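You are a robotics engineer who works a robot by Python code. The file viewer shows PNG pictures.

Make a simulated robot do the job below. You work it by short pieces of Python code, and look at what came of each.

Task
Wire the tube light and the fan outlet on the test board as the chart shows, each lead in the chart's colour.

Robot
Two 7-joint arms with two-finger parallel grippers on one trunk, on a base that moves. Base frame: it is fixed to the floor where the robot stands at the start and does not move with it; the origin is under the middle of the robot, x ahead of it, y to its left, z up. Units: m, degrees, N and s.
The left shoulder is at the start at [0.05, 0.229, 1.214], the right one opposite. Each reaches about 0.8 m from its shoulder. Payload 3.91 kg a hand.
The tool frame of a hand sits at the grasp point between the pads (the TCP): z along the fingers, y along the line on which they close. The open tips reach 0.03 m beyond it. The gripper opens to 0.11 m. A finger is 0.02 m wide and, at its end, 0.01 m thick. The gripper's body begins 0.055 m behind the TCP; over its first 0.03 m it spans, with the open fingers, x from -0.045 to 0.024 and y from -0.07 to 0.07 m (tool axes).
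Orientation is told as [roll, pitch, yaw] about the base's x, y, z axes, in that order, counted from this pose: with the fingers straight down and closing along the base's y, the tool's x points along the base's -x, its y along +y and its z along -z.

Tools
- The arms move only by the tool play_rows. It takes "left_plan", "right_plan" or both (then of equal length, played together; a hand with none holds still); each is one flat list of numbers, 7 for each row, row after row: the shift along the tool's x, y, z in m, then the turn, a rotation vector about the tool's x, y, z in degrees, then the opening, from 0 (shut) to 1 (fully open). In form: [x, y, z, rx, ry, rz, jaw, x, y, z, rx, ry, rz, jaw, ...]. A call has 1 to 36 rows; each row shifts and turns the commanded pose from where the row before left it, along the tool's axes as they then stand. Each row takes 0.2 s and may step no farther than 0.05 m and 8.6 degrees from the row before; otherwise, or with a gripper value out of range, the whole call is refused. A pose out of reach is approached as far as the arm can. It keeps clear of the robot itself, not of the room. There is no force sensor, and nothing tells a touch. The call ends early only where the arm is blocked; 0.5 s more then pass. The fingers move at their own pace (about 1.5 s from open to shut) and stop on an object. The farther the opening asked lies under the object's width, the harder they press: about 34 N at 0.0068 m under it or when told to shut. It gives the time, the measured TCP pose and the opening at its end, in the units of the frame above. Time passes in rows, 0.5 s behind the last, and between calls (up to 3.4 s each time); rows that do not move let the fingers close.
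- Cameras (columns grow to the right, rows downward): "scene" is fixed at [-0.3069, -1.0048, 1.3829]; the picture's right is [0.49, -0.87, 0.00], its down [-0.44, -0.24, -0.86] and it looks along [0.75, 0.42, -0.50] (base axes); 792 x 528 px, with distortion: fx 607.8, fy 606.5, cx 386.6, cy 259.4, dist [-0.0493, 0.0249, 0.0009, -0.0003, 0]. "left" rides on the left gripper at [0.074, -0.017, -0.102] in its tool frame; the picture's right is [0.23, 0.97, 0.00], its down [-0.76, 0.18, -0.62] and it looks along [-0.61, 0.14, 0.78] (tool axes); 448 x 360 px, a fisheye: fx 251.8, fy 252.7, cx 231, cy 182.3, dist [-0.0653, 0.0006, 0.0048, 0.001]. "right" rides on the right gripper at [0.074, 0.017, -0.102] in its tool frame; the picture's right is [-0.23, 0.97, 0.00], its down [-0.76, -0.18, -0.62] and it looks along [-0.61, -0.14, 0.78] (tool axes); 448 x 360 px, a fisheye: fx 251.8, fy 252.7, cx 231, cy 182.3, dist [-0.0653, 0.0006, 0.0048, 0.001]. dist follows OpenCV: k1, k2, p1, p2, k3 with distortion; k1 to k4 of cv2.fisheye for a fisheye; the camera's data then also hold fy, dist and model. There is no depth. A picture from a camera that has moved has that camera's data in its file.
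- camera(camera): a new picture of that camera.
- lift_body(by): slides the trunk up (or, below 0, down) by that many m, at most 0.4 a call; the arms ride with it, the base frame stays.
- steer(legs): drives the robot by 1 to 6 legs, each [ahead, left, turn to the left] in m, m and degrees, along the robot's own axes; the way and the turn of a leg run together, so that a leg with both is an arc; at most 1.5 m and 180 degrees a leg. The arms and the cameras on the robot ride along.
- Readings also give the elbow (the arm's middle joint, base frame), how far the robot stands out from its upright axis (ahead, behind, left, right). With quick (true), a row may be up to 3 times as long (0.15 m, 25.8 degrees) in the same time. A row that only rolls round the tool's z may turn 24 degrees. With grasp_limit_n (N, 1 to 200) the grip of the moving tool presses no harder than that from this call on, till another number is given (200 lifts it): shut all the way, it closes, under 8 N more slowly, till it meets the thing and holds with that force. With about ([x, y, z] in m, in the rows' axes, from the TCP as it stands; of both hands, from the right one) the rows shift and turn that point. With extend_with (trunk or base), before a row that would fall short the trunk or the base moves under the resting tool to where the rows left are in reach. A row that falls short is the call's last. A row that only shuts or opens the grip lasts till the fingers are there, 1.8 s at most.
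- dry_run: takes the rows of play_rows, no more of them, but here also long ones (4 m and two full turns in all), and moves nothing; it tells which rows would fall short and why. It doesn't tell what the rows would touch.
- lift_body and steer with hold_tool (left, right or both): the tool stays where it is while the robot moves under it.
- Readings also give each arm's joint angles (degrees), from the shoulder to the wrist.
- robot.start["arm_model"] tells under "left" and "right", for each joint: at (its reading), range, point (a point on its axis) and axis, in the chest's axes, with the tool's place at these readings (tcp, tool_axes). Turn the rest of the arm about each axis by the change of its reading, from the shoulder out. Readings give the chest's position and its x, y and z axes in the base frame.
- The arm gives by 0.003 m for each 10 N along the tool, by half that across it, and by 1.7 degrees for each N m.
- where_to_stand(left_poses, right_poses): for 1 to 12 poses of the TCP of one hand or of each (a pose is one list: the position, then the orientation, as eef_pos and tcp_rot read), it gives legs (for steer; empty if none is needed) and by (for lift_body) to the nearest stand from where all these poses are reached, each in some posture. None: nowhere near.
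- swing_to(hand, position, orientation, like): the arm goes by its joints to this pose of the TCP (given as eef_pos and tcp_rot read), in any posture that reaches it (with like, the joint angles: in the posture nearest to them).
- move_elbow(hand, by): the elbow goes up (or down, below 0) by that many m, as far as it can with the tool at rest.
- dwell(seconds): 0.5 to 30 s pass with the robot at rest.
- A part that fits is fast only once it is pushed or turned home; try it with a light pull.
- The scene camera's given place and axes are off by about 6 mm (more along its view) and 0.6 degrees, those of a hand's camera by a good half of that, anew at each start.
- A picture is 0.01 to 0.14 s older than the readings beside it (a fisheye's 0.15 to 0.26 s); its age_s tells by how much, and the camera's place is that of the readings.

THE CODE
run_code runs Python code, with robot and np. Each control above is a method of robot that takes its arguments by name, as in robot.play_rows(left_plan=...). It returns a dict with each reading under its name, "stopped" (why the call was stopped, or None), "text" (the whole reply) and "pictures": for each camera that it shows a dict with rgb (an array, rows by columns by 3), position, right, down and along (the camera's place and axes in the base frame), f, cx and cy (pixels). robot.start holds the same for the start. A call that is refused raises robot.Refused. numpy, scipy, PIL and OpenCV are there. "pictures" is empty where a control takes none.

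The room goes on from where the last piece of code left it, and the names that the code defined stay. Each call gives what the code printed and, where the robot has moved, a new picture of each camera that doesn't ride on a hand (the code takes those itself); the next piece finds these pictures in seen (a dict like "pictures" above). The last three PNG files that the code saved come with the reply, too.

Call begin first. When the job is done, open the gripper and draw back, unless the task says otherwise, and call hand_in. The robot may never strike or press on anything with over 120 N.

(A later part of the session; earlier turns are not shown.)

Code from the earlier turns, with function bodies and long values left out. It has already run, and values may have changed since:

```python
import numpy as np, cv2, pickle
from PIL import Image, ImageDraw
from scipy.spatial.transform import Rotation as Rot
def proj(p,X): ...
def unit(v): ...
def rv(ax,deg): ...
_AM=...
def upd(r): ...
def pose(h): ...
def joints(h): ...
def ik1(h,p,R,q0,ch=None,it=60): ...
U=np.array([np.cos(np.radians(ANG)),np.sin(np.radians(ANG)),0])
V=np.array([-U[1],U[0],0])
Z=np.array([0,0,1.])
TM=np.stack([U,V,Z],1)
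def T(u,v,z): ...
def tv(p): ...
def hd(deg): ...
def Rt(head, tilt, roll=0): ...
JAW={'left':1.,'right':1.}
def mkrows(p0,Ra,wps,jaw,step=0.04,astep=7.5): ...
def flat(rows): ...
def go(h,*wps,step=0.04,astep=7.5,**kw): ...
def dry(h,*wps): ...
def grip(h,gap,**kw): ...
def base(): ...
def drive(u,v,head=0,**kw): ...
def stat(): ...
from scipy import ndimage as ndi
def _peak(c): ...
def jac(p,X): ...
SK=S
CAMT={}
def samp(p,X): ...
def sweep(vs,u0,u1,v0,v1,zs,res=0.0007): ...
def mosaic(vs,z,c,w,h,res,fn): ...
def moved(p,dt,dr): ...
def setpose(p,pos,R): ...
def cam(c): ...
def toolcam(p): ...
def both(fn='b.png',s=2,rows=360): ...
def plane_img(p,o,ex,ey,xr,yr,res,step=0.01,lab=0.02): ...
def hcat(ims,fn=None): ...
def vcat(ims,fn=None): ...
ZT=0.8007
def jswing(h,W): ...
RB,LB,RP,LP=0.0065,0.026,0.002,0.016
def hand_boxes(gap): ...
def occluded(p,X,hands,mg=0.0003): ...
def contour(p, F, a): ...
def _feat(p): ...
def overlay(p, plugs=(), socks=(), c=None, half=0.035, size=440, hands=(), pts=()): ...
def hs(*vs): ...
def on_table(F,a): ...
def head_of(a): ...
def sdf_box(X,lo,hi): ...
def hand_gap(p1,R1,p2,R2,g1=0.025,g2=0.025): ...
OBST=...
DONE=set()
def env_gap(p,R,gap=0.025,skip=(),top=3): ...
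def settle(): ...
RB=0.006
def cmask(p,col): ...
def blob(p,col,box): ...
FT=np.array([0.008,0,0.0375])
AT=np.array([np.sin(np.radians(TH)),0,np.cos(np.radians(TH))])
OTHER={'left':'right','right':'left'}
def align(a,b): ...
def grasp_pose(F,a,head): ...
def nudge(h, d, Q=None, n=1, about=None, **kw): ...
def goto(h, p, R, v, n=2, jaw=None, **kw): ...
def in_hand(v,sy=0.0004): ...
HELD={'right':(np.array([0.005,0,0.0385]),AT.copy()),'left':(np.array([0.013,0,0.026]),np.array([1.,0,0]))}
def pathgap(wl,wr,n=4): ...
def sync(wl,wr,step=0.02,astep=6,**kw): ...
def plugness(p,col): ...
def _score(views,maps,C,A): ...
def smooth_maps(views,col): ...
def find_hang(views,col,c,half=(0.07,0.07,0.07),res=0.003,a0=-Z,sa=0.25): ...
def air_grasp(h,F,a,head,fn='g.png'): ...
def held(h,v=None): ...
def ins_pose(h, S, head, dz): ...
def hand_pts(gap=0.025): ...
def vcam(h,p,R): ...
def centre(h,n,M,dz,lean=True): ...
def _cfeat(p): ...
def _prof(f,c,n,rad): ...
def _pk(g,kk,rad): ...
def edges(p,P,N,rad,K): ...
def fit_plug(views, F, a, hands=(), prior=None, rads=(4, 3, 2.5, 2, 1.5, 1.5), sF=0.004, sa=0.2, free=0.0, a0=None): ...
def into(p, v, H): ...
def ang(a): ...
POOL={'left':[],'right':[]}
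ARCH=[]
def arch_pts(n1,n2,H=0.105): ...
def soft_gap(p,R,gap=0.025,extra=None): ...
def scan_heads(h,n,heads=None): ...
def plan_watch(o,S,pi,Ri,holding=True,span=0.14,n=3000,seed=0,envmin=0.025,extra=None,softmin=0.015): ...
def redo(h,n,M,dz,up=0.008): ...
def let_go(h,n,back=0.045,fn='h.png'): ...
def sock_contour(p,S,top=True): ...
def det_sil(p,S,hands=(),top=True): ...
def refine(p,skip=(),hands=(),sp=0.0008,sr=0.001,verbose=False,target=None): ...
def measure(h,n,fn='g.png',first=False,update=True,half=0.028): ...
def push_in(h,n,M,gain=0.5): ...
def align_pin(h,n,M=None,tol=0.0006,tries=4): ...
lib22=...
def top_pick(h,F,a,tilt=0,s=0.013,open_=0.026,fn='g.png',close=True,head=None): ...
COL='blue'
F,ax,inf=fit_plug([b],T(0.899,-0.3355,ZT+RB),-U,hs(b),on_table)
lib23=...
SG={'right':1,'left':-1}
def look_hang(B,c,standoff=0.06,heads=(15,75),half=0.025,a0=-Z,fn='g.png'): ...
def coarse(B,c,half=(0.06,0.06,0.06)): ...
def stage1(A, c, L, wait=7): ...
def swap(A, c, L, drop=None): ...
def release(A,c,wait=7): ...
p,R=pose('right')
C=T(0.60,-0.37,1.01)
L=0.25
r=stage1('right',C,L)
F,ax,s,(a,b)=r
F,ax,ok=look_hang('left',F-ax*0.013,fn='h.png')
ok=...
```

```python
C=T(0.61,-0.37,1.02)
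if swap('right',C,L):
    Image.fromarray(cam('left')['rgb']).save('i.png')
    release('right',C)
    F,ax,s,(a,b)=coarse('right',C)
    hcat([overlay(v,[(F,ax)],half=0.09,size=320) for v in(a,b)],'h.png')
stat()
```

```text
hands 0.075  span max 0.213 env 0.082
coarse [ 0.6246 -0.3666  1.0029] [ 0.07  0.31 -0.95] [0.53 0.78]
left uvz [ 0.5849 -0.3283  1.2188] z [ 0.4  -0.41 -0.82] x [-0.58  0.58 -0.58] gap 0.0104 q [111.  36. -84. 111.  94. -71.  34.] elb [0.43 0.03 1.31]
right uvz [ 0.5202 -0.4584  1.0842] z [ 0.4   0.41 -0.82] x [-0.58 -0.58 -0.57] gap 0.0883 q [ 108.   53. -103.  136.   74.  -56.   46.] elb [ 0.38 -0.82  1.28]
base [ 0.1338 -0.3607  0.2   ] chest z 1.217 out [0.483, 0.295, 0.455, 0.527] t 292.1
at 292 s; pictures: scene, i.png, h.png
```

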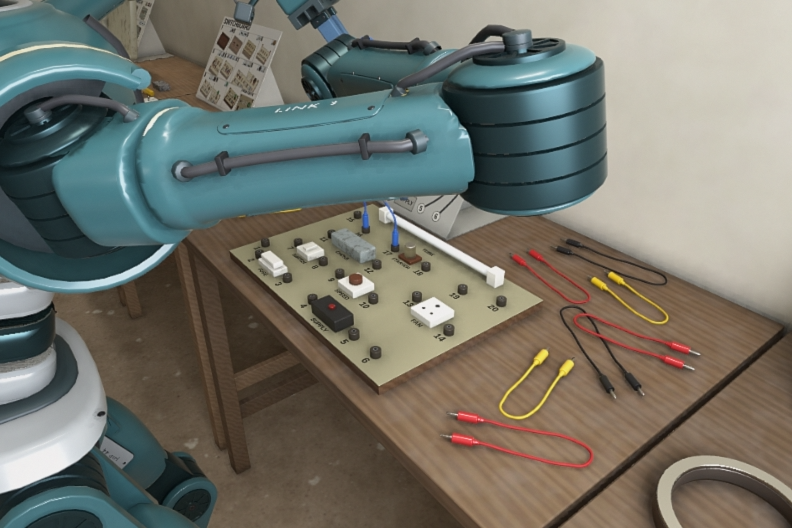

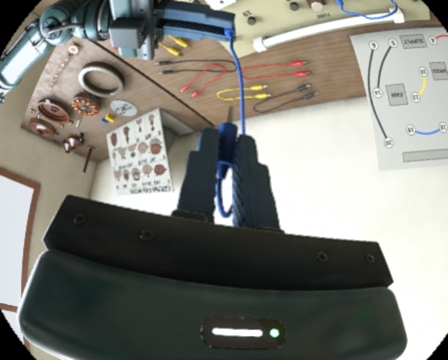

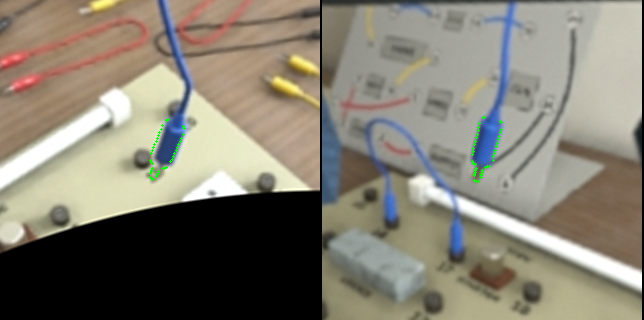

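```python
F,ax,ok=look_hang('right',F-ax*0.013,a0=ax,fn='h.png')
if ok: ok=air_grasp('right',F,ax,45); print(ok)
lib24=r'''
_HP={}
def hand_pts(gap=0.025):
    gap=round(gap,3)
    if gap not in _HP:
        B=[([-.01,-gap/2-.011,.003],[.01,gap/2+.011,.03]),([-.011,-gap/2-.018,-.055],[.011,gap/2+.018,.003]),([-.026,-.07,-.118],[.026,.07,-.055]),([-.047,-.035,-.11],[-.026,.035,-.055]),([-.042,-.042,-.24],[.042,.042,-.118]),([.026,-.04,-.14],[.102,.04,-.095])]
        P=[]
        for lo,hi in B:
            ax=[np.linspace(l,h,max(2,int((h-l)/0.014)+1)) for l,h in zip(lo,hi)]
            G=np.stack(np.meshgrid(*ax),-1).reshape(-1,3); s=((G==np.array(lo))|(G==np.array(hi))).any(1); P.append(G[s])
        _HP[gap]=(np.concatenate(P),B)
    return _HP[gap]
def carve(views,col,n1,n2,pad=0.09,top=1.03,res=0.003):
    A,B=tv(SK[n1]),tv(SK[n2]); lo=np.minimum(A,B)-pad; hi=np.maximum(A,B)+pad; lo[2]=0.82; hi[2]=top
    G=np.stack(np.meshgrid(*[np.arange(l,h,res) for l,h in zip(lo,hi)],indexing='ij'),-1).reshape(-1,3)@TM.T; vote=np.zeros(len(G)); veto=np.zeros(len(G))
    for p in views:
        m=ndi.maximum_filter(plugness(p,col),3); uv=proj(p,G); H,W=m.shape
        vis=(uv[:,0]>2)&(uv[:,0]<W-3)&(uv[:,1]>2)&(uv[:,1]<H-3)&(((G-p['position'])@p['along'])>0.02)
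        if 'hand' in p: vis&=(np.hypot(uv[:,0]-231,uv[:,1]-182)<240)&~occluded(p,G,hs(p),0.003)
        s=ndi.map_coordinates(m,[uv[:,1],uv[:,0]],order=1)>0.25; vote+=s&vis; veto+=~s&vis
    X=G[(vote>=min(3,len(views)))&(veto==0)]
    if len(X): t=tv(X); print('arch',n1,n2,len(X),'u',t[:,0].min().round(3),t[:,0].max().round(3),'v',t[:,1].min().round(3),t[:,1].max().round(3),'top',t[t[:,2].argmax()].round(3))
    return X[::max(1,len(X)//150)]
'''
open('lib.py','a').write(lib24); exec(lib24)
X=carve([a,b],'blue',16,17,pad=0.06,top=0.99)
ARCH[:]=[arch_pts(16,17)]
scan_heads('left',18,[-15,0,10,20,30,45]); scan_heads('right',19,[0,20,45,70])
```

```text
hang [ 0.6235 -0.3635  1.0025] [ 0.02  0.29 -0.96] [0.9  0.84 0.53] {'n': [31, 29, 34], 'npin': [10, 0, 4], 'sd': array([0.45, 0.4 , 0.45]), 'sa': 0.43, 'rms': 0.28}
gap to other hand 0.072 [(0.1625, 'speed')]
err [0.6 1.9 0.4] gap 0.0105 held (array([0.0055, 0.    , 0.0371]), array([ 0.5734, -0.    ,  0.8193]))
True
arch 16 17 110 u 0.72 0.747 v -0.254 -0.242 top [ 0.723 -0.254  0.874]
15 [(0.0109, 'starter'), (0.0338, 'tube')] soft 0.053 ik True 28.0
0 [(0.0128, 'starter'), (0.0359, 'table')] soft 0.034 ik True 34.0
-10 [(0.0085, 'starter'), (0.0354, 'tube')] soft 0.024 ik True 38.0
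-20 [(0.0051, 'starter'), (0.0323, 'tube')] soft 0.018 ik True 40.0
-30 [(0.0051, 'starter'), (0.0273, 17)] soft 0.009 ik True 40.0
-45 [(0.0051, 'starter'), (0.0219, 17)] soft -0.006 ik True 43.0
0 [(0.0336, 'table'), (0.0397, 'tube')] soft 0.120 ik True 38.0
20 [(0.033, 'tube'), (0.0336, 'table')] soft 0.139 ik True 32.0
45 [(0.0273, 'tube'), (0.0302, 'fan')] soft 0.164 ik True 17.0
70 [(0.0256, 'tube'), (0.0319, 'fan')] soft 0.171 ik True 40.0
at 302 s; pictures: scene, h.png, g.png
```

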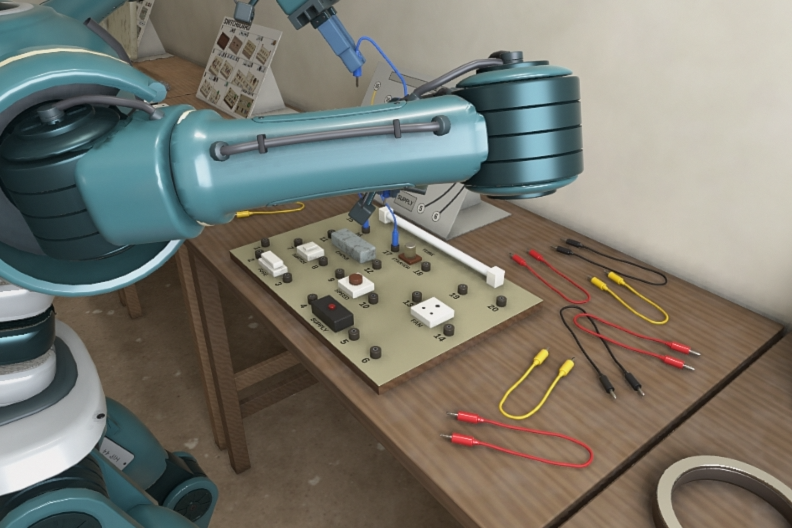

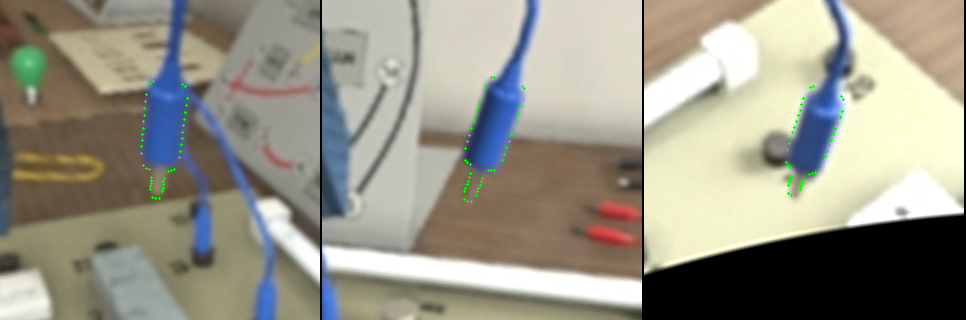

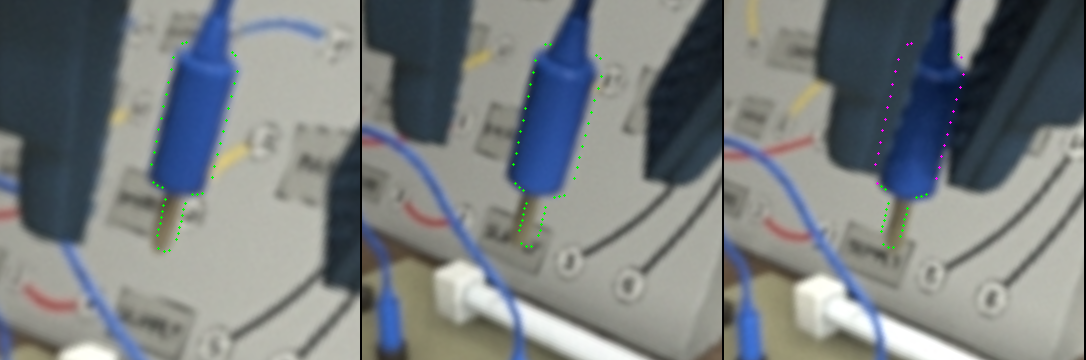

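```python
lib25=r'''
def _ip(p,R,w,s): return p+(w[0]-p)*s,R@Rot.from_rotvec(Rot.from_matrix(R.T@w[1]).as_rotvec()*s).as_matrix()
def pathinfo(wl,wr,n=5,extra=None,ex_for=None):
    pl,Rl=pose('left');pr,Rr=pose('right'); o=[]
    for l,r in zip(wl,wr):
        for s in np.linspace(0,1,n+1)[1:]:
            A=_ip(pl,Rl,l,s);B=_ip(pr,Rr,r,s)
            o.append((hand_gap(*A,*B),-np.linalg.norm(A[0]+A[1][:,2]*.02-B[0]-B[1][:,2]*.02),min(env_gap(*A,0.014)[0][0],env_gap(*B,0.014)[0][0]),soft_gap(*A,0.014,extra if ex_for=='left' else None),soft_gap(*B,0.014,extra if ex_for=='right' else None)))
        pl,Rl=l[:2];pr,Rr=r[:2]
    o=np.array(o).min(0); return dict(hands=round(o[0],3),span=round(-o[1],3),env=round(o[2],3),softL=round(o[3],3),softR=round(o[4],3))
def reach(wl,wr):
    t=[dry(h,*w) for h,w in(('left',wl),('right',wr))]
    ok=all('every row' in x for x in t)
    if not ok: print([x[:260] for x in t])
    return ok
def approach1(h,n,head,L,span=None,up=0.11,seed=0,watch=None,**kw):
    # both hands hold a plug; h goes over socket n
    o=OTHER[h]; pi,Ri=ins_pose(h,SK[n],head,0.013); r=watch or plan_watch(o,SK[n],pi,Ri,True,span or min(0.2,L-0.11),seed=seed,**kw)
    if r is None: return False
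    end={h:(pi,Ri),o:r}; best=None
    for spread in(0.0,0.02,0.04,0.06):
        w={}
        for k in end:
            top=(end[k][0]+Z*up,end[k][1]); p,R=_ip(*pose(k),top,0.5); w[k]=[(p-V*SG[k]*spread,R),top,end[k]]
        g=pathinfo(w['left'],w['right'])
        if g['hands']>=0.022: best=w; break
    print(g)
    if best is None or g['env']<0.004 or not reach(w['left'],w['right']): return False
    if not sync(w['left'],w['right']): return False
    settle(); return True
def approach2(h,n,head,n0,H=0.105,up=0.03,lift=0.06,seed=0,watch=None,**kw):
    # the other hand is free and has just let go at n0
    o=OTHER[h]; pi,Ri=ins_pose(h,SK[n],head,0.013); ex=arch_pts(n0,n,H); r=watch or plan_watch(o,SK[n],pi,Ri,False,extra=ex,seed=seed,**kw)
    if r is None: return False
    C=[]; ph,Rh=pose(h); po,Ro=pose(o); top=pi+Z*up; top[2]=max(top[2],min(ph[2],top[2]+0.06))
    for lf in(0.02,lift,lift+0.05):
      for bk in(0.0,0.04,0.08):
        mid=_ip(po,Ro,r,0.5); away=unit((mid[0]-(SK[n]+SK[n0])/2)*[1,1,0])
        w={h:[(ph,Rh),_ip(ph,Rh,(top,Ri),0.4),(top,Ri),(pi,Ri)],o:[(po+Z*lf*0.7-unit(Ro[:,2]*[1,1,0])*bk*0.5,Ro,0.03/0.11),(mid[0]+Z*lf+away*bk,mid[1]),(r[0]+Z*lf*0.4+away*bk*0.3,r[1]),r]}
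        g=pathinfo(w['left'],w['right'],3,ex,o); sk=g['softL' if o=='left' else 'softR']
        C.append((min(g['hands'],0.025)*2+min(sk,0.015)+min(g['env'],0.01)-0.01*(lf+bk),w,g))
    C.sort(key=lambda t:-t[0]); _,w,g=C[0]; print(g)
    if g['hands']<0.018 or g['env']<0.004 or not reach(w['left'],w['right']): return False
    if not sync(w['left'],w['right']): return False
    settle(); return True
'''
open('lib.py','a').write(lib25); exec(lib25)
if approach1('left',18,-5,L): M=align_pin('left',18)
```

```text
watch [ 0.815 -0.433  0.939] head 50 tilt 24 D 0.239 el 46 cos 0.00
{'hands': np.float64(0.038), 'span': np.float64(0.172), 'env': np.float64(0.02), 'softL': np.float64(0.036), 'softR': np.float64(0.163)}
['left hand would fall short: row 3 (row 3: the arm would meet the other arm; short by 0.026 m and 0.0 degrees; the last pose is in reach with the trunk moved by -0.05 m; with extend_with the robot looks for a place from which the rows are in reach)', 'every row is in reach']
at 302 s; pictures: scene
```

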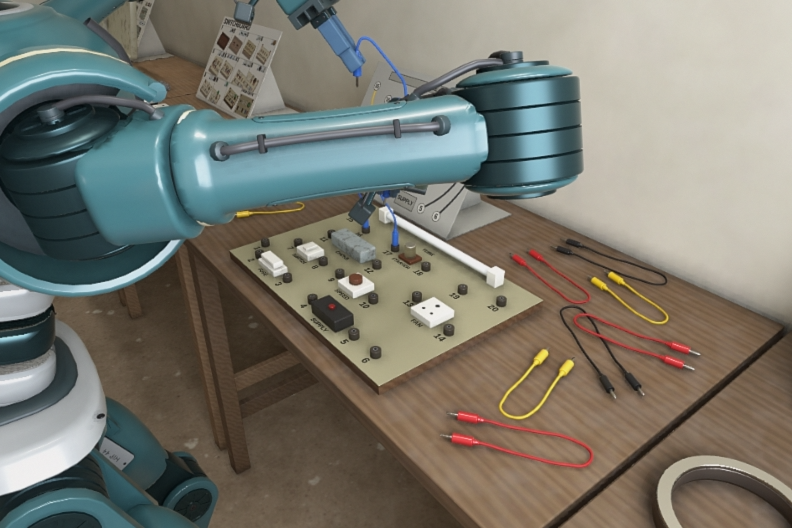

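```python
lib26=r'''
def reach(wl,wr):
    a={}
    for h,w in(('left',wl),('right',wr)):
        a[h+'_plan']=flat(mkrows(*pose(h),[(x[0],x[1],None,4) for x in w],JAW[h],9,999)[0])
    t=robot.dry_run(**a)['text']; ok='fall short' not in t
    if not ok: print(t[:500])
    return ok
'''
open('lib.py','a').write(lib26); exec(lib26)
if approach1('left',18,-5,L): M=align_pin('left',18)
```

```text
watch [ 0.815 -0.433  0.939] head 50 tilt 24 D 0.239 el 46 cos 0.00
{'hands': np.float64(0.038), 'span': np.float64(0.172), 'env': np.float64(0.02), 'softL': np.float64(0.036), 'softR': np.float64(0.163)}
tip [ 0.14 -0.82 13.12] lean [-7.3  0.6] n [8, 12] [8, 8] 0.2 sock [0.13, 0.16] [0.04, 0.02] held [ 6.  -0.2 36.9] 42.4
tip [ 0.33 -0.33  7.72] lean [-0.6 -2.9] n [7, 11] [6, 4] 0.35 sock [0.21] [0.03, 0.02] held [ 6.   0.5 37. ] 42.9
tip [-2.69  0.76  2.73] lean [-2.4  2.7] n [16, 6] [10, 2] 0.25 sock [0.25] [0.1, 0.07] held [ 8.3 -0.3 37.1] 45.3
tip [-0.66  0.89  3.75] lean [-1.5  0.2] n [12, 9] [6, 4] 0.31 sock [0.21, 0.17] [0.01, 0.01] held [ 8.2 -0.3 37.2] 46.9
tip [-0.73  0.46  2.25] lean [-2.5  0.3] n [10, 13] [4, 8] 0.3 sock [0.18] [0.04, 0.02] held [ 8.4 -0.3 37.1] 47.9
tip [0.46 0.99 3.58] lean [-0.3 -0.4] n [5, 9] [0, 4] 0.28 sock [0.17] [0.02, 0.02] held [ 8.7  0.6 37.2] 48.2
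at 314 s; pictures: scene, a.png
```

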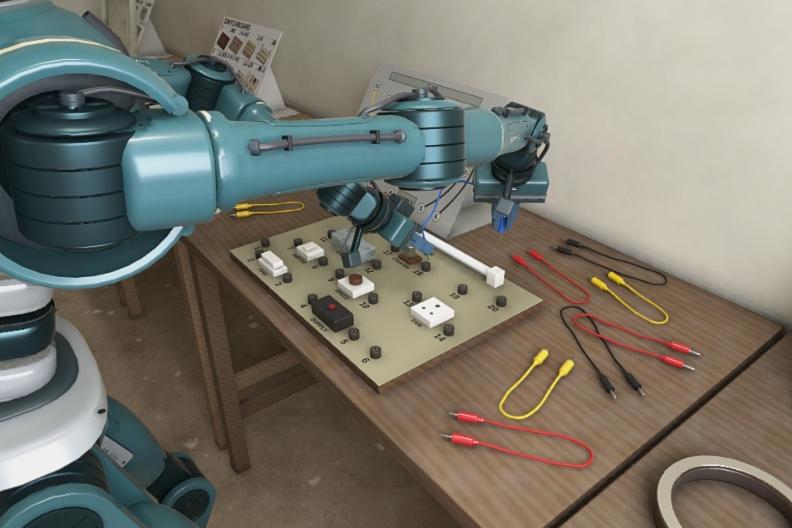

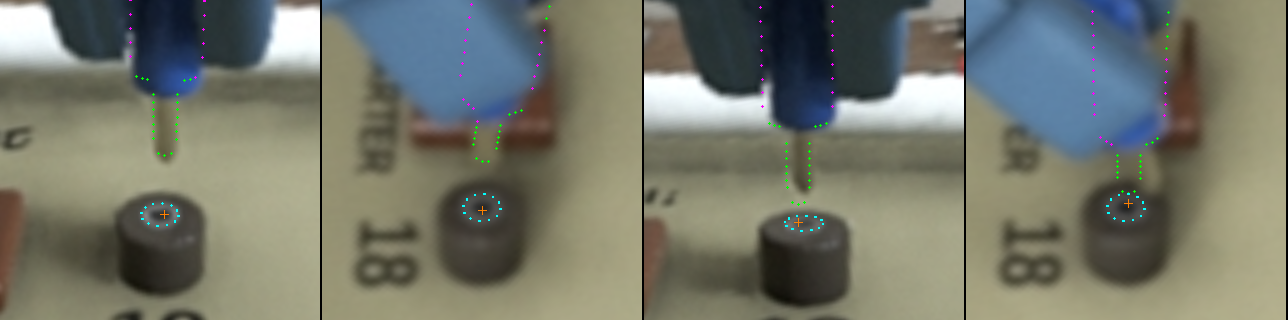

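```python
lib27=r'''
A0={}
def grid_fit(vv,F,a,rng=0.006):
    xs=np.arange(-rng,rng+1e-9,0.0004); G=np.stack(np.meshgrid(xs,[-.0008,-.0004,0,.0004,.0008],xs,indexing='ij'),-1).reshape(-1,3); tot=0; F=F*[1,0,1]
    for p in vv:
        P,N,K=contour(p,F,a); c=proj(p,P); n=proj(p,P+N*1e-4)-c; n/=np.linalg.norm(n,axis=1)[:,None]; sh=G@jac(p,F).T
        vis=~occluded(p,(P[None]+G[:,None]).reshape(-1,3),p['hands'],0.001).reshape(len(G),-1)
        def der(f):
            q=c[None]+sh[:,None]; s=[ndi.map_coordinates(f,[(q+n*k)[...,1],(q+n*k)[...,0]],order=1) for k in(-.9,.9)]; return s[0]-s[1]
        L=np.log(p['rgb'].astype(np.float32).mean(2)+12); dc=np.clip(der(_cfeat(p))/40,-1,1); dl=np.clip(der(L)/0.15,-1,1)*vis
        body=(K==0)|(K==2)|(K==3); wt=np.where(K==2,1.5,0.6)[body]
        s=((dc[:,body]-0.25)*vis[:,body]*wt).sum(1)
        pin=np.where(K==1)[0]; m=len(pin)//2; l,r=dl[:,pin[:m]],dl[:,pin[m:]]
        s+=1.5*np.maximum(np.minimum(l,r),np.minimum(-l,-r)).clip(0,1).sum(1)+0.7*np.abs(dl[:,K==4].sum(1)); tot=tot+s
    tot=tot-0.5*(np.linalg.norm(G,axis=1)/0.003)**2; return F+G[tot.argmax()]
def measure(h,n,fn='g.png',first=False,update=True,half=0.028):
    o=OTHER[h]; v=cam(h); w=cam(o); H=hs(v,w)
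    v=refine(v,hands=H,target=n); w=refine(w,hands=H,target=n); H=hs(v,w)
    vv=[into(v,v,H),into(w,v,H)]; F,a=HELD[h]
    def pr(F,a): return np.array([F[1]/0.001,a[1]/0.012])
    if first:
        POOL[h]=[]; A0[h]=a.copy(); F=grid_fit(vv,F,a)
    if update:
        POOL[h]=POOL[h][-6:]+vv; F,a,inf=fit_plug(POOL[h],F,a,prior=pr,rads=(2,1.5,1.5),sF=0.002,sa=0.015,a0=A0[h],free=0.25 if len(POOL[h])>2 else 0); HELD[h]=(F,a)
        Ft,at,inf=fit_plug(vv,F,a,rads=(2,1.5),sF=0.0006,sa=0.004)
    else: Ft,at,inf=fit_plug(vv,F,a,prior=pr,rads=(3,2,1.5),sF=0.001,sa=0.015)
    F=v['tcp']+v['R']@Ft; a=v['R']@at; tip=F+a*LP; e=tip-SK[n]
    print('tip',(tv(e)*1000).round(2),'lean',np.degrees(tv(a)[:2]).round(1),'n',inf['n'],inf['npin'],inf['rms'],'sock',v['socks'].get(n),w['socks'].get(n),'held',(Ft*1000).round(1),ang(at))
    c=SK[n]+Z*0.012; foot=np.array([tip[0],tip[1],SK[n][2]])
    ims=[overlay(x,[(F,a)],[SK[n]],c=c,half=half,hands=H,size=320,pts=[foot]) for x in(v,w)]
    if fn: hcat(ims,fn)
    return dict(F=F,a=a,tip=tip,e=e,v=v,w=w,ims=ims,inf=inf,Ft=Ft,at=at)
def centre(h,n,M,dz,lean=True):
    d=SK[n]+Z*dz-M['tip']; t=np.degrees(np.arccos(-M['a'][2])); Q=align(M['a'],-Z) if lean and 1.2<t<4 else None
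    if Q is not None: nudge(h,d,Q,n=2,about=pose(h)[0]+M['tip']-M['v']['tcp'])
    else: nudge(h,d,n=2)
    settle()
def plan_watch(o,S,pi,Ri,holding=True,span=0.14,n=6000,seed=0,envmin=0.022,extra=None,softmin=0.012,csmax=0.6,elmax=40):
    h=OTHER[o]; rs=np.random.RandomState(seed); sg=1 if o=='right' else -1; ci=vcam(h,pi,Ri)['position']; di=unit((S-ci)*[1,1,0]); gap=0.012 if holding else 0.03
    pts=np.array([S,S+Z*0.012,S+Z*0.028]); C=[]; t,Rc=CAMT[o]
    for k in range(n):
        head=sg*rs.uniform(-30,105); tilt=rs.uniform(20,58); az=rs.uniform(-180,180); r=rs.uniform(0.05,span if holding else 0.2); z=rs.uniform(0.875 if holding else 0.86,0.97)
        R=Rt(head,tilt); g=S+hd(az)*r; g[2]=z; p=g-R[:,2]*0.025
        d=S-(p+R@t); D=np.linalg.norm(d); el=np.degrees(np.arcsin(-d[2]/D))
        if el>elmax or el<18: continue
        cs=abs(unit(d*[1,1,0])@di)
        if cs>csmax: continue
        v=vcam(o,p,R); uv=proj(v,pts)
        if uv[:,0].min()<45 or uv[:,0].max()>405 or uv[:,1].min()<25 or np.hypot(uv[:,0]-231,uv[:,1]-182).max()>205: continue
        if occluded(v,pts,[(p,R,gap+0.004)],0.007).any() or occluded(v,pts[:2],[(pi,Ri,0.012)],0.001).any(): continue
        if holding:
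            tip=p+R@(FT+AT*0.012)
            if np.linalg.norm(proj(v,pts)-proj(v,tip),axis=1).min()<28: continue
        C.append((D+0.05*cs+0.003*max(0,el-26)+0.0002*abs(head-sg*40),p,R,head,tilt,D,el,cs))
    C.sort(key=lambda t:t[0])
    for c in C:
        p,R=c[1:3]; cp=p+R@t
        los=np.concatenate([tv(X+np.linspace(0.012,0.15,30)[:,None]*unit(cp-X)) for X in [S-Z*0.006]+list(pts)])
        if min(sdf_box(los,*b).min() for k,b in OBST.items() if k not in('table','board'))<0.003: continue
        if any(np.hypot(*(los[:,:2]-tv(SK[m])[:2]).T).min()<0.016 for m in DONE if np.linalg.norm(SK[m]-S)>0.01): continue
        if env_gap(p,R,gap)[0][0]<envmin or soft_gap(p,R,gap,extra)<softmin: continue
        if holding:
            tip=tv(p+R@(FT+AT*0.02))[None]
            if min(sdf_box(tip,*b).min() for b in OBST.values())<0.018: continue
            if any(np.linalg.norm(tip[0,:2]-tv(SK[m])[:2])<0.03 for m in DONE): continue
        if min(hand_gap(p,R,pi,Ri),hand_gap(p,R,pi-Z*0.025,Ri),hand_gap(p,R,pi+Z*0.03,Ri))<0.025: continue
        q,e,el=ik1(o,p,R,joints(o)); rng=_AM[o]['rng']
        if e>1e-3 or np.minimum(q-rng[:,0],rng[:,1]-q).min()<5 or q[3]<25: continue
        print('watch',tv(p).round(3),'head %.0f tilt %.0f D %.3f el %.0f cos %.2f'%c[3:]); return p,R
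    print('no watch pose',len(C))
'''
open('lib.py','a').write(lib27); exec(lib27)
HELD['left']=(np.array([0.0081,0,0.0381]),AT.copy())
nudge('left',Z*0.012,n=2)
pi,Ri=ins_pose('left',SK[18],-5,0.013); go('left',(pi,Ri,None,3))
pw,Rw=plan_watch('right',SK[18],pi,Ri,True,0.15)
wl=[(pi,Ri)]*2; wr=[(pw+Z*0.03,Rw),(pw,Rw)]; g=pathinfo(wl,wr); print(g)
if g['hands']>0.02 and reach(wl,wr):
    go('right',*wr,step=0.02); settle(); M=measure('left',18,first=True)
```

```text
watch [ 0.746 -0.439  0.928] head 70 tilt 58 D 0.234 el 23 cos 0.22
{'hands': np.float64(0.026), 'span': np.float64(0.127), 'env': np.float64(0.02), 'softL': np.float64(0.036), 'softR': np.float64(0.158)}
tip [-2.23 -0.55 14.75] lean [0.1 0.3] n [16, 8] [10, 2] 0.18 sock [0.1, 0.09] [0.07] held [ 8.  -0.3 36.8] 34.9
at 319 s; pictures: scene, g.png
```

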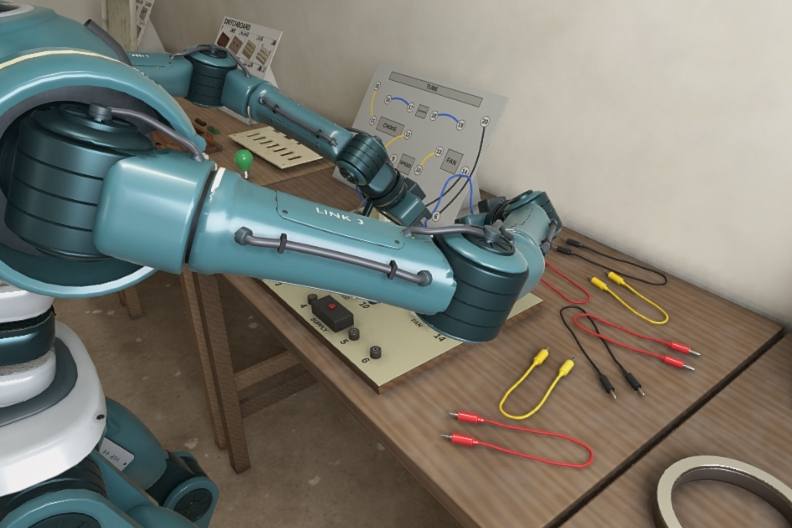

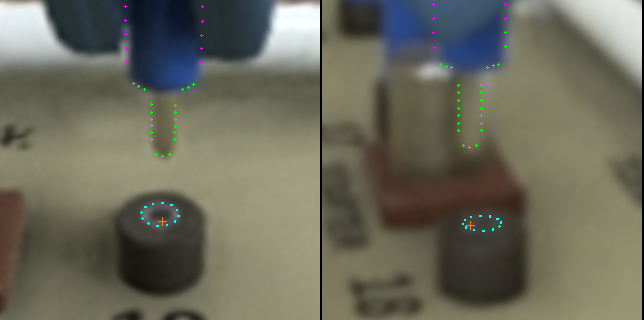

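```python
M=align_pin('left',18,M)
```

```text
tip [-0.2  -0.43  5.8 ] lean [0.2 0.6] n [19, 14] [12, 8] 0.22 sock [0.15, 0.16] [0.05] held [ 8.1 -0.4 36.9] 34.7
tip [ 0.12 -0.09  3.76] lean [0.3 0.7] n [19, 16] [12, 10] 0.2 sock [0.1, 0.19] [0.06] held [ 8.  -0.4 37. ] 34.6
at 321 s; pictures: scene, a.png
```

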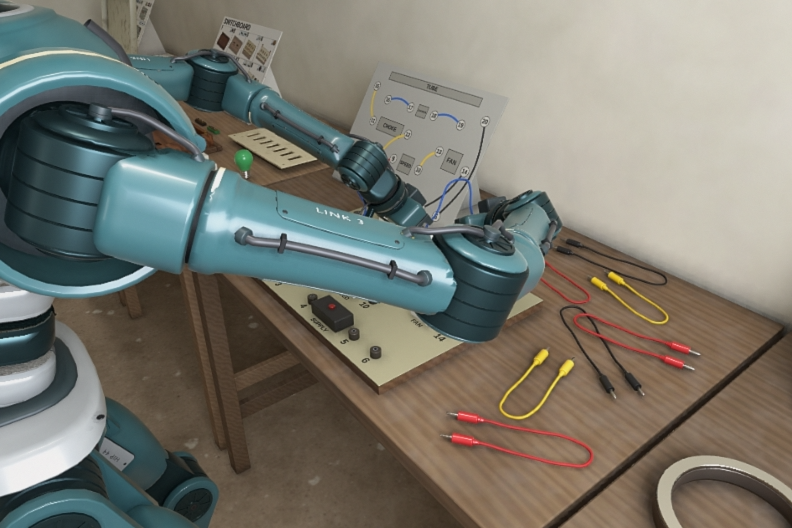

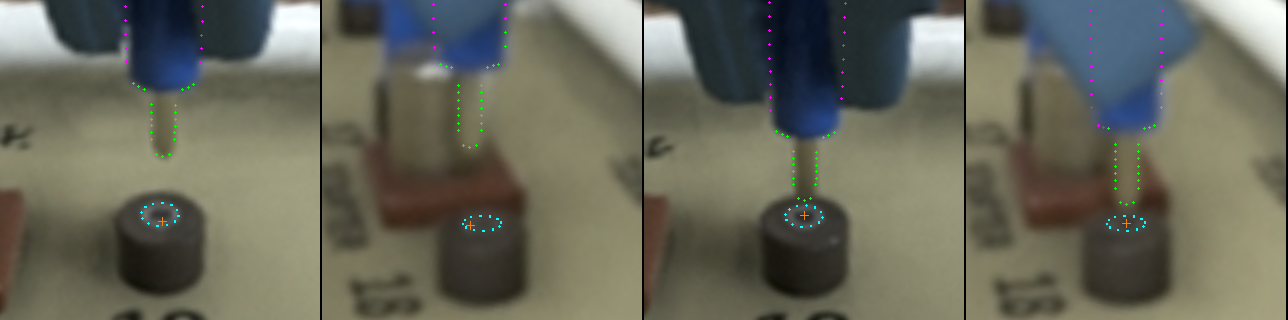

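```python
ok=push_in('left',18,M); print(ok)
if ok:
    let_go('left',18)
    if approach2('right',19,60,18): M=align_pin('right',19)
```

```text
tip [ 0.26  0.06 -3.82] lean [0.1 0.6] n [19, 13] [12, 8] 0.23 sock [0.22] [0.05] held [ 8.  -0.3 37.2] 34.7
tip [ -0.42  -0.08 -15.89] lean [0.1 0.3] n [6, 9] [0, 4] 0.15 sock None None held [ 8.1 -0.3 36.6] 35.0
tip [ -0.09  -0.05 -15.99] lean [0.4 0.2] n [6, 10] [0, 4] 0.16 sock None [0.06] held [ 7.9 -0.2 36.7] 34.8
lag mm 7.5
tip [ -0.09  -0.01 -15.86] lean [0.1 0.3] n [6, 10] [0, 4] 0.18 sock [0.36] [0.04] held [ 7.9 -0.3 36.8] 34.8
True
seated 18 [-0.4 -0.4 -0.5] [-0.9 -0.1] [28, 32]
watch [ 0.687 -0.321  0.916] head 0 tilt 52 D 0.217 el 24 cos 0.14
{'hands': np.float64(0.031), 'span': np.float64(0.154), 'env': np.float64(0.024), 'softL': np.float64(0.015), 'softR': np.float64(0.158)}
tip [ 0.66  0.54 12.6 ] lean [ 0.  -0.3] n [16, 23] [12, 10] 0.22 sock [0.03, 0.06] [0.06, 0.1] held [ 5.7 -0.4 38.3] 35.0
tip [-0.04 -0.56  5.64] lean [-0.1 -0.3] n [16, 27] [12, 14] 0.28 sock [0.04, 0.15] [0.06] held [ 5.6 -0.5 38.4] 35.1
tip [-0.95  0.08  4.67] lean [-0.1 -0.5] n [16, 25] [12, 14] 0.27 sock [0.05, 0.15] [0.05] held [ 5.7 -0.4 38.3] 35.3
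tip [-0.23 -0.39  3.72] lean [-0.1 -0.6] n [16, 26] [12, 14] 0.28 sock [0.04, 0.12] [0.05] held [ 5.7 -0.4 38.3] 35.3
at 339 s; pictures: scene, g.png, h.png, a.png
```

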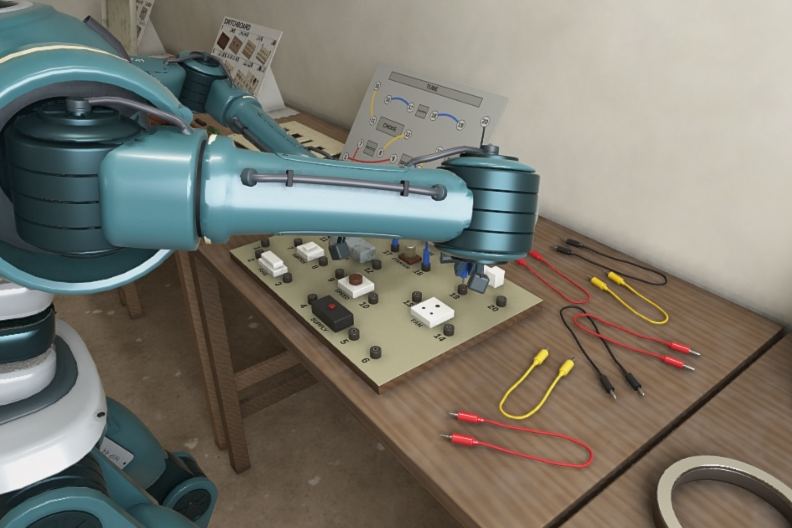

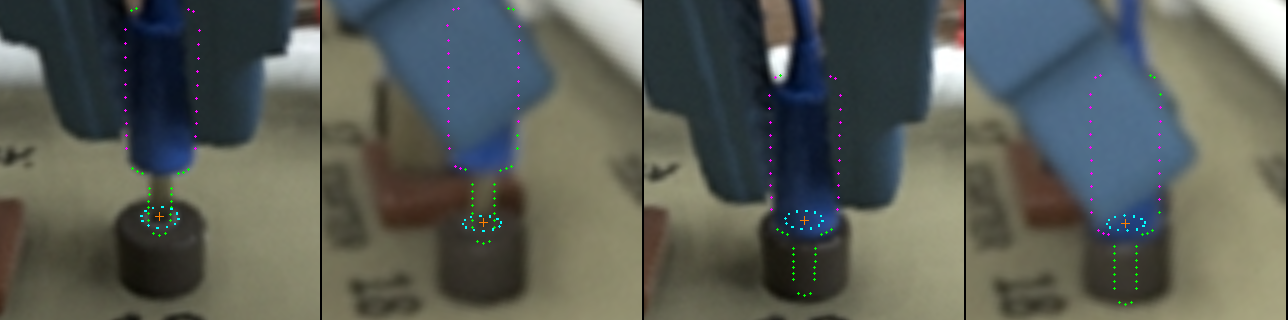

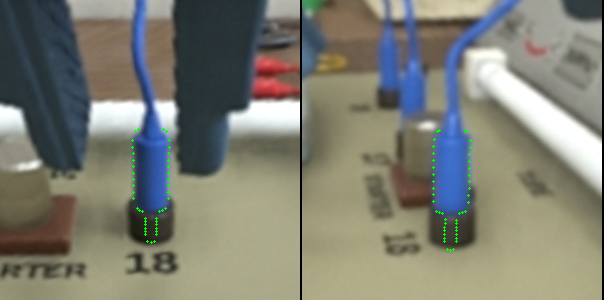

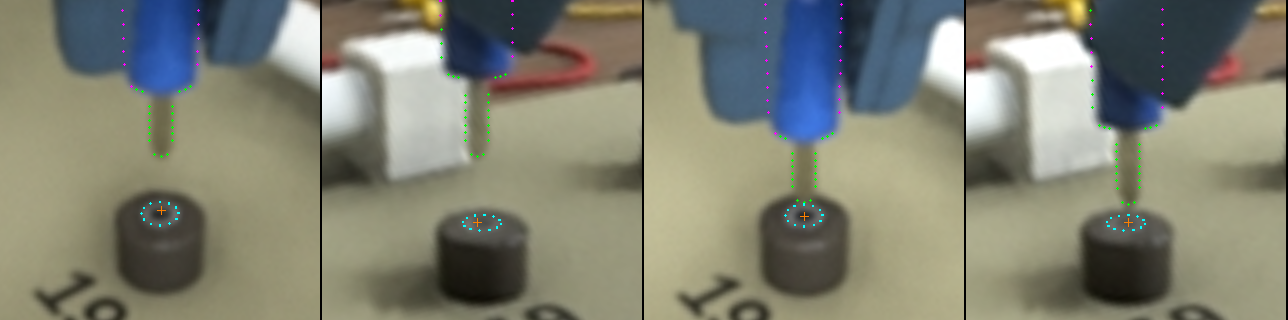

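```python
lib28=r'''
def clear(z=1.09):
    w={}; bv=base()[1]; bu=base()[0]
    for h in('left','right'):
        p,R=pose(h); fw=unit(R[:,2]*[1,1,0]); p1=p-fw*0.03+Z*0.03; p2=p1-fw*0.01; p2[2]=max(z-0.03,p2[2])
        w[h]=[(p1,R),(p2,R),(T(bu+0.44,bv-SG[h]*0.15,z),Rt(SG[h]*30,30),0.6)]
    g=pathinfo(w['left'],w['right'],3)
    if g['hands']<0.015: print(g); return False
    return sync(w['left'],w['right'],step=0.03)
'''
open('lib.py','a').write(lib28); exec(lib28)
ok=push_in('right',19,M); print(ok)
if ok:
    let_go('right',19); clear(); a,b=both(rows=240)
```

```text
tip [ 0.13 -0.01 -3.55] lean [ 0.  -0.6] n [10, 23] [6, 12] 0.22 sock [0.07] [0.04] held [ 5.7 -0.5 38.2] 35.3
tip [  0.28   0.43 -17.18] lean [-0.  -0.2] n [5, 12] [0, 0] 0.31 sock None None held [ 5.8 -0.4 39.2] 35.4
tip [  0.06   0.06 -16.62] lean [-0.1 -0.2] n [5, 10] [0, 0] 0.27 sock None None held [ 5.8 -0.4 38.5] 35.4
lag mm 6.0
tip [  0.01  -0.07 -16.31] lean [-0.2 -0.4] n [5, 9] [0, 0] 0.1 sock None None held [ 5.8 -0.4 38.2] 35.4
True
seated 19 [ 0.1 -0.3 -0.7] [-0.3 -0.1] [28, 32]
at 352 s; pictures: scene, g.png, h.png, b.png
```

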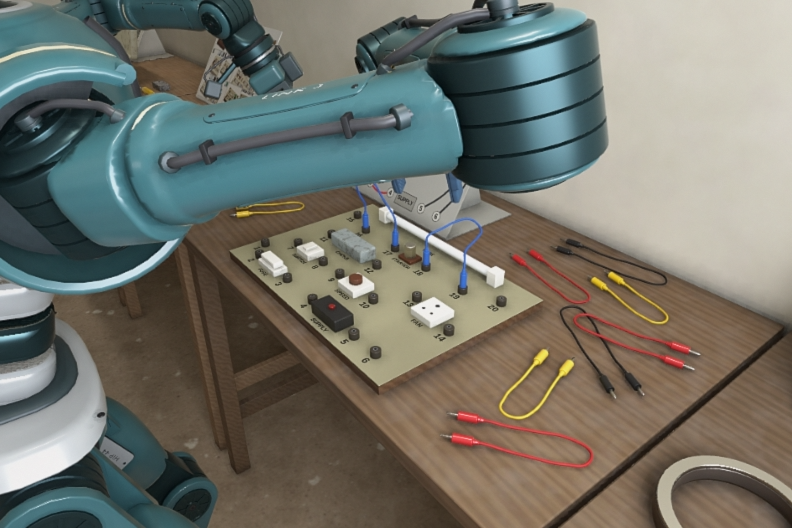

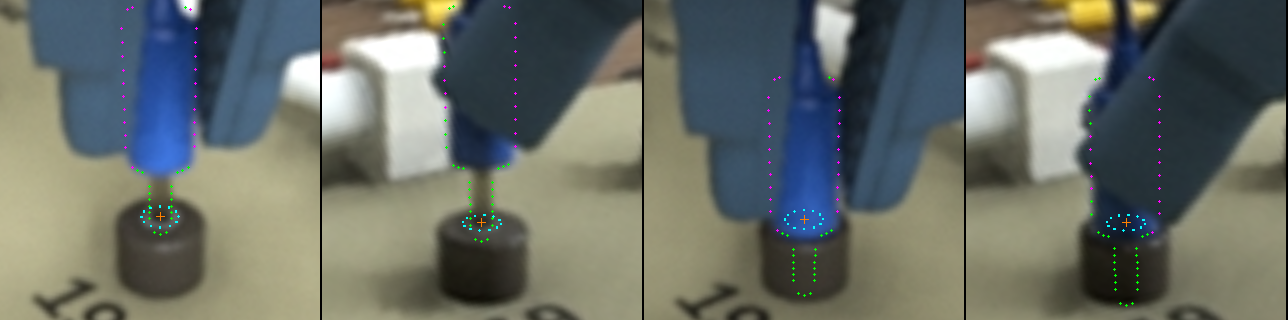

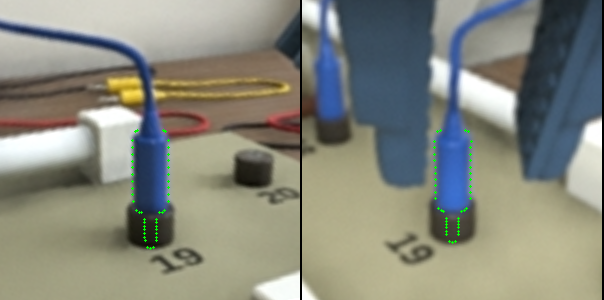

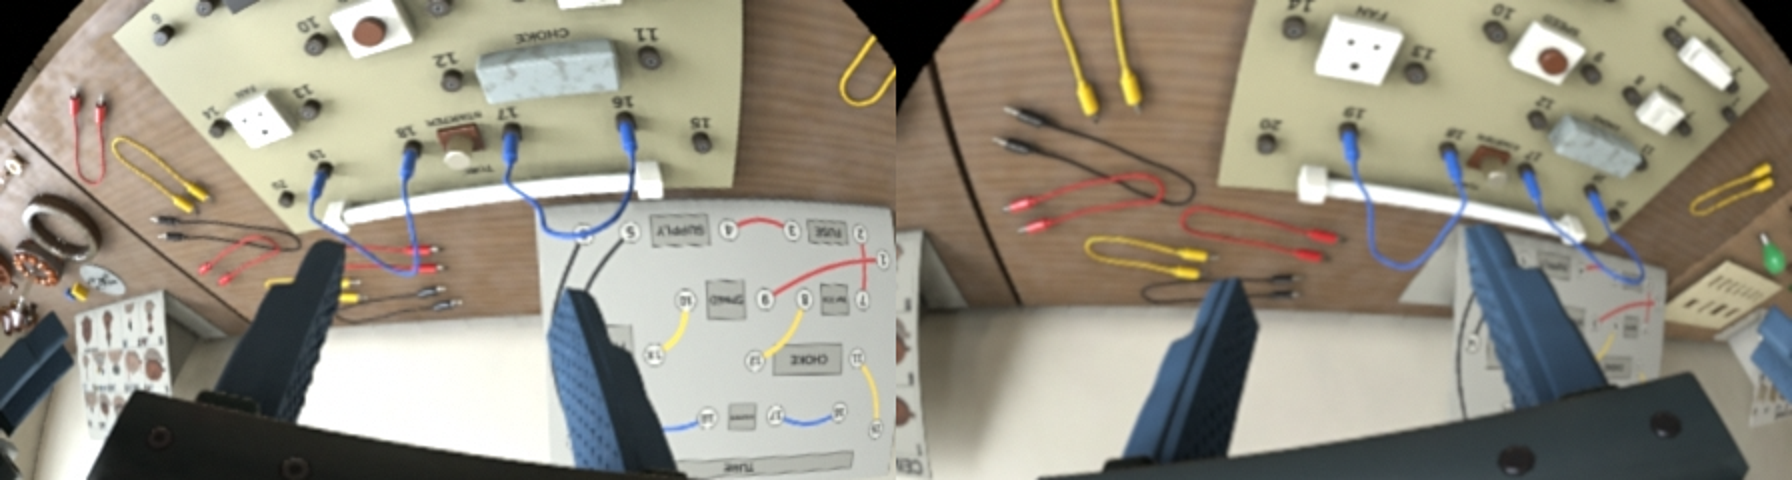

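```python
ARCH[:]=[arch_pts(16,17),arch_pts(18,19)]
COL='yellow'
drive(0.14,-0.16)
go('left',(T(0.56,0.09,0.95),Rt(-23,10),0.5),step=0.03); settle(); a=cam('left')
F,ax,inf=fit_plug([a],T(0.581,0.139,ZT+RB),hd(157),hs(a),on_table,rads=(6,5,4,3,2,1.5)); print(tv(F),head_of(ax),inf)
hcat([plane_img(a,T(0,0,ZT+RB),-V,U,(-0.2,0),(0.53,0.73),0.0005,0.02,0.02),overlay(a,[(F,ax)],size=400)],'g.png');
```

```text
[0.5833 0.1399 0.8067] 157.24181315879983 {'n': [40], 'npin': [16], 'sd': array([0.37, 0.24, 0.44]), 'sa': 1.2, 'rms': 0.22}
at 358 s; pictures: scene, g.png
```

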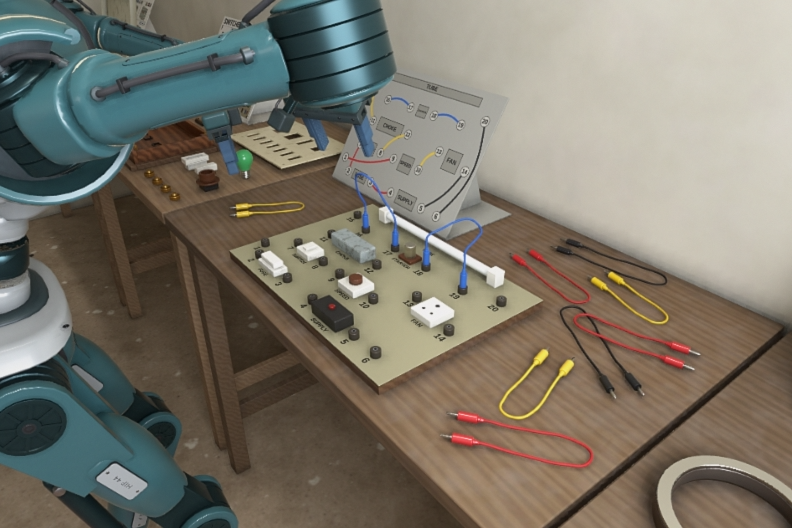

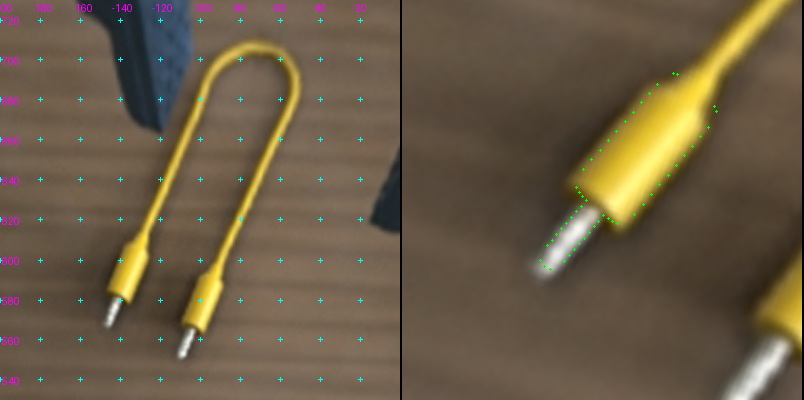

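```python
L=0.25
if top_pick('left',F,ax,tilt=0):
    p,R=pose('left')
    go('left',(p+Z*0.10+U*0.02,R),(p+Z*0.40+U*0.02,Rt(-30,25)),step=0.025)
    C=T(0.60,-0.16,1.015)
    F,ax,s,(a,b)=stage1('left',C,L)
    hcat([overlay(v,[(F,ax)],half=0.09,size=320) for v in(a,b)],'a.png')
    if s.min()>0.3: F,ax,ok=look_hang('right',F-ax*0.013,a0=ax,fn='h.png'); print(ok)
```

```text
plug [0.5812 0.1411 0.8067] 157.2 [44] 0.22
err [0.5 1.  0.3] gap 0.0107
hands 0.129  span max 0.393 env 0.208
coarse [ 0.5899 -0.1762  1.0068] [-0.1  -0.07 -0.99] [0.74 0.93]
hang [ 0.5901 -0.1766  1.0067] [-0.09 -0.03 -1.  ] [0.98 0.91 0.75] {'n': [30, 16, 36], 'npin': [0, 0, 6], 'sd': array([0.48, 0.61, 0.46]), 'sa': 0.59, 'rms': 0.3}
False
at 382 s; pictures: scene, g.png, a.png, h.png
```

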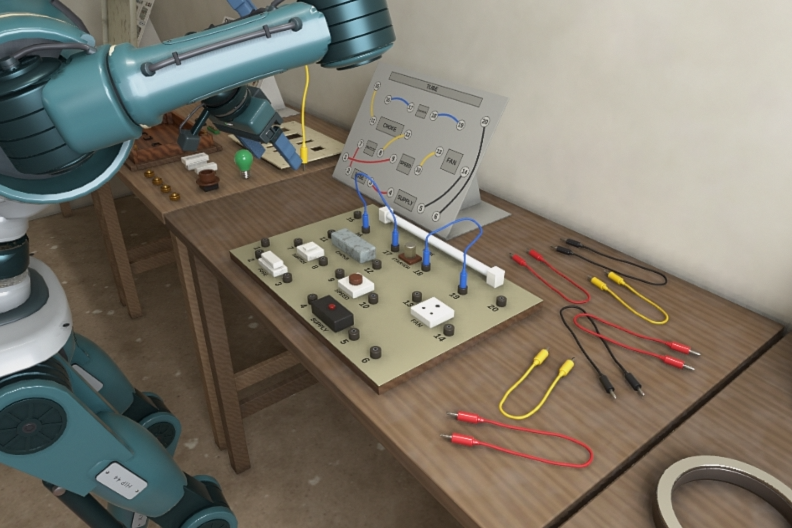

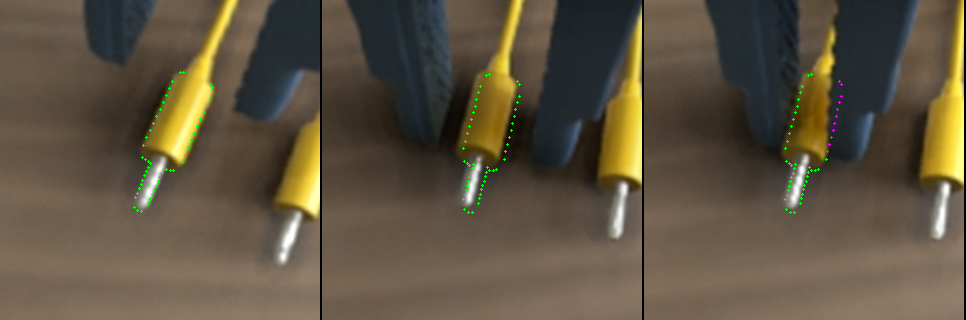

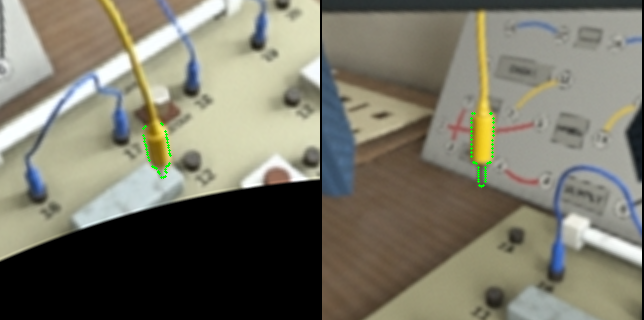

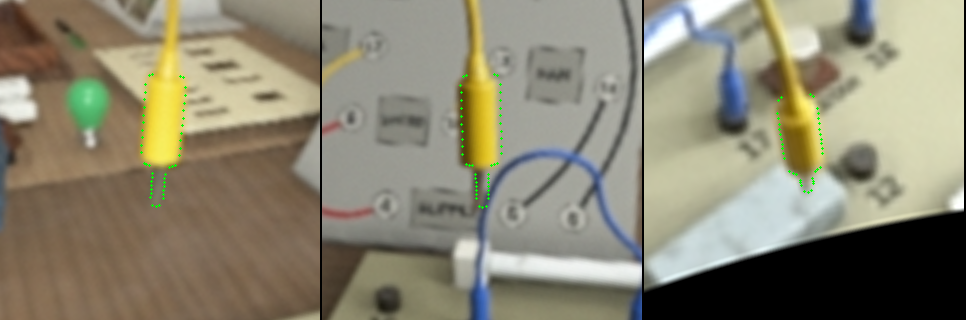

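```python
ok=air_grasp('right',F,ax,45); print(ok)
C=T(0.60,-0.16,1.025)
if ok and swap('left',C,L):
    release('left',C)
    F,ax,s,(a,b)=coarse('left',C)
    hcat([overlay(v,[(F,ax)],half=0.09,size=320) for v in(a,b)],'a.png')
    if s.min()>0.3: F,ax,ok=look_hang('left',F-ax*0.013,a0=ax,fn='h.png'); print(ok)
```

```text
gap to other hand 0.063 [(0.1711, 'choke')]
err [-1.8 -0.6  1.3] gap 0.0104 held (array([0.0094, 0.    , 0.0375]), array([ 0.5732, -0.    ,  0.8194]))
True
hands 0.068  span max 0.208 env 0.128
coarse [ 0.5906 -0.1457  0.996 ] [-0.28 -0.3  -0.91] [0.73 0.89]
hang [ 0.5903 -0.147   0.9966] [-0.25 -0.27 -0.93] [0.55 0.82] {'n': [30, 32], 'npin': [0, 6], 'sd': array([0.52, 0.52, 0.33]), 'sa': 0.75, 'rms': 0.24}
True
at 405 s; pictures: scene, g.png, a.png, h.png
```

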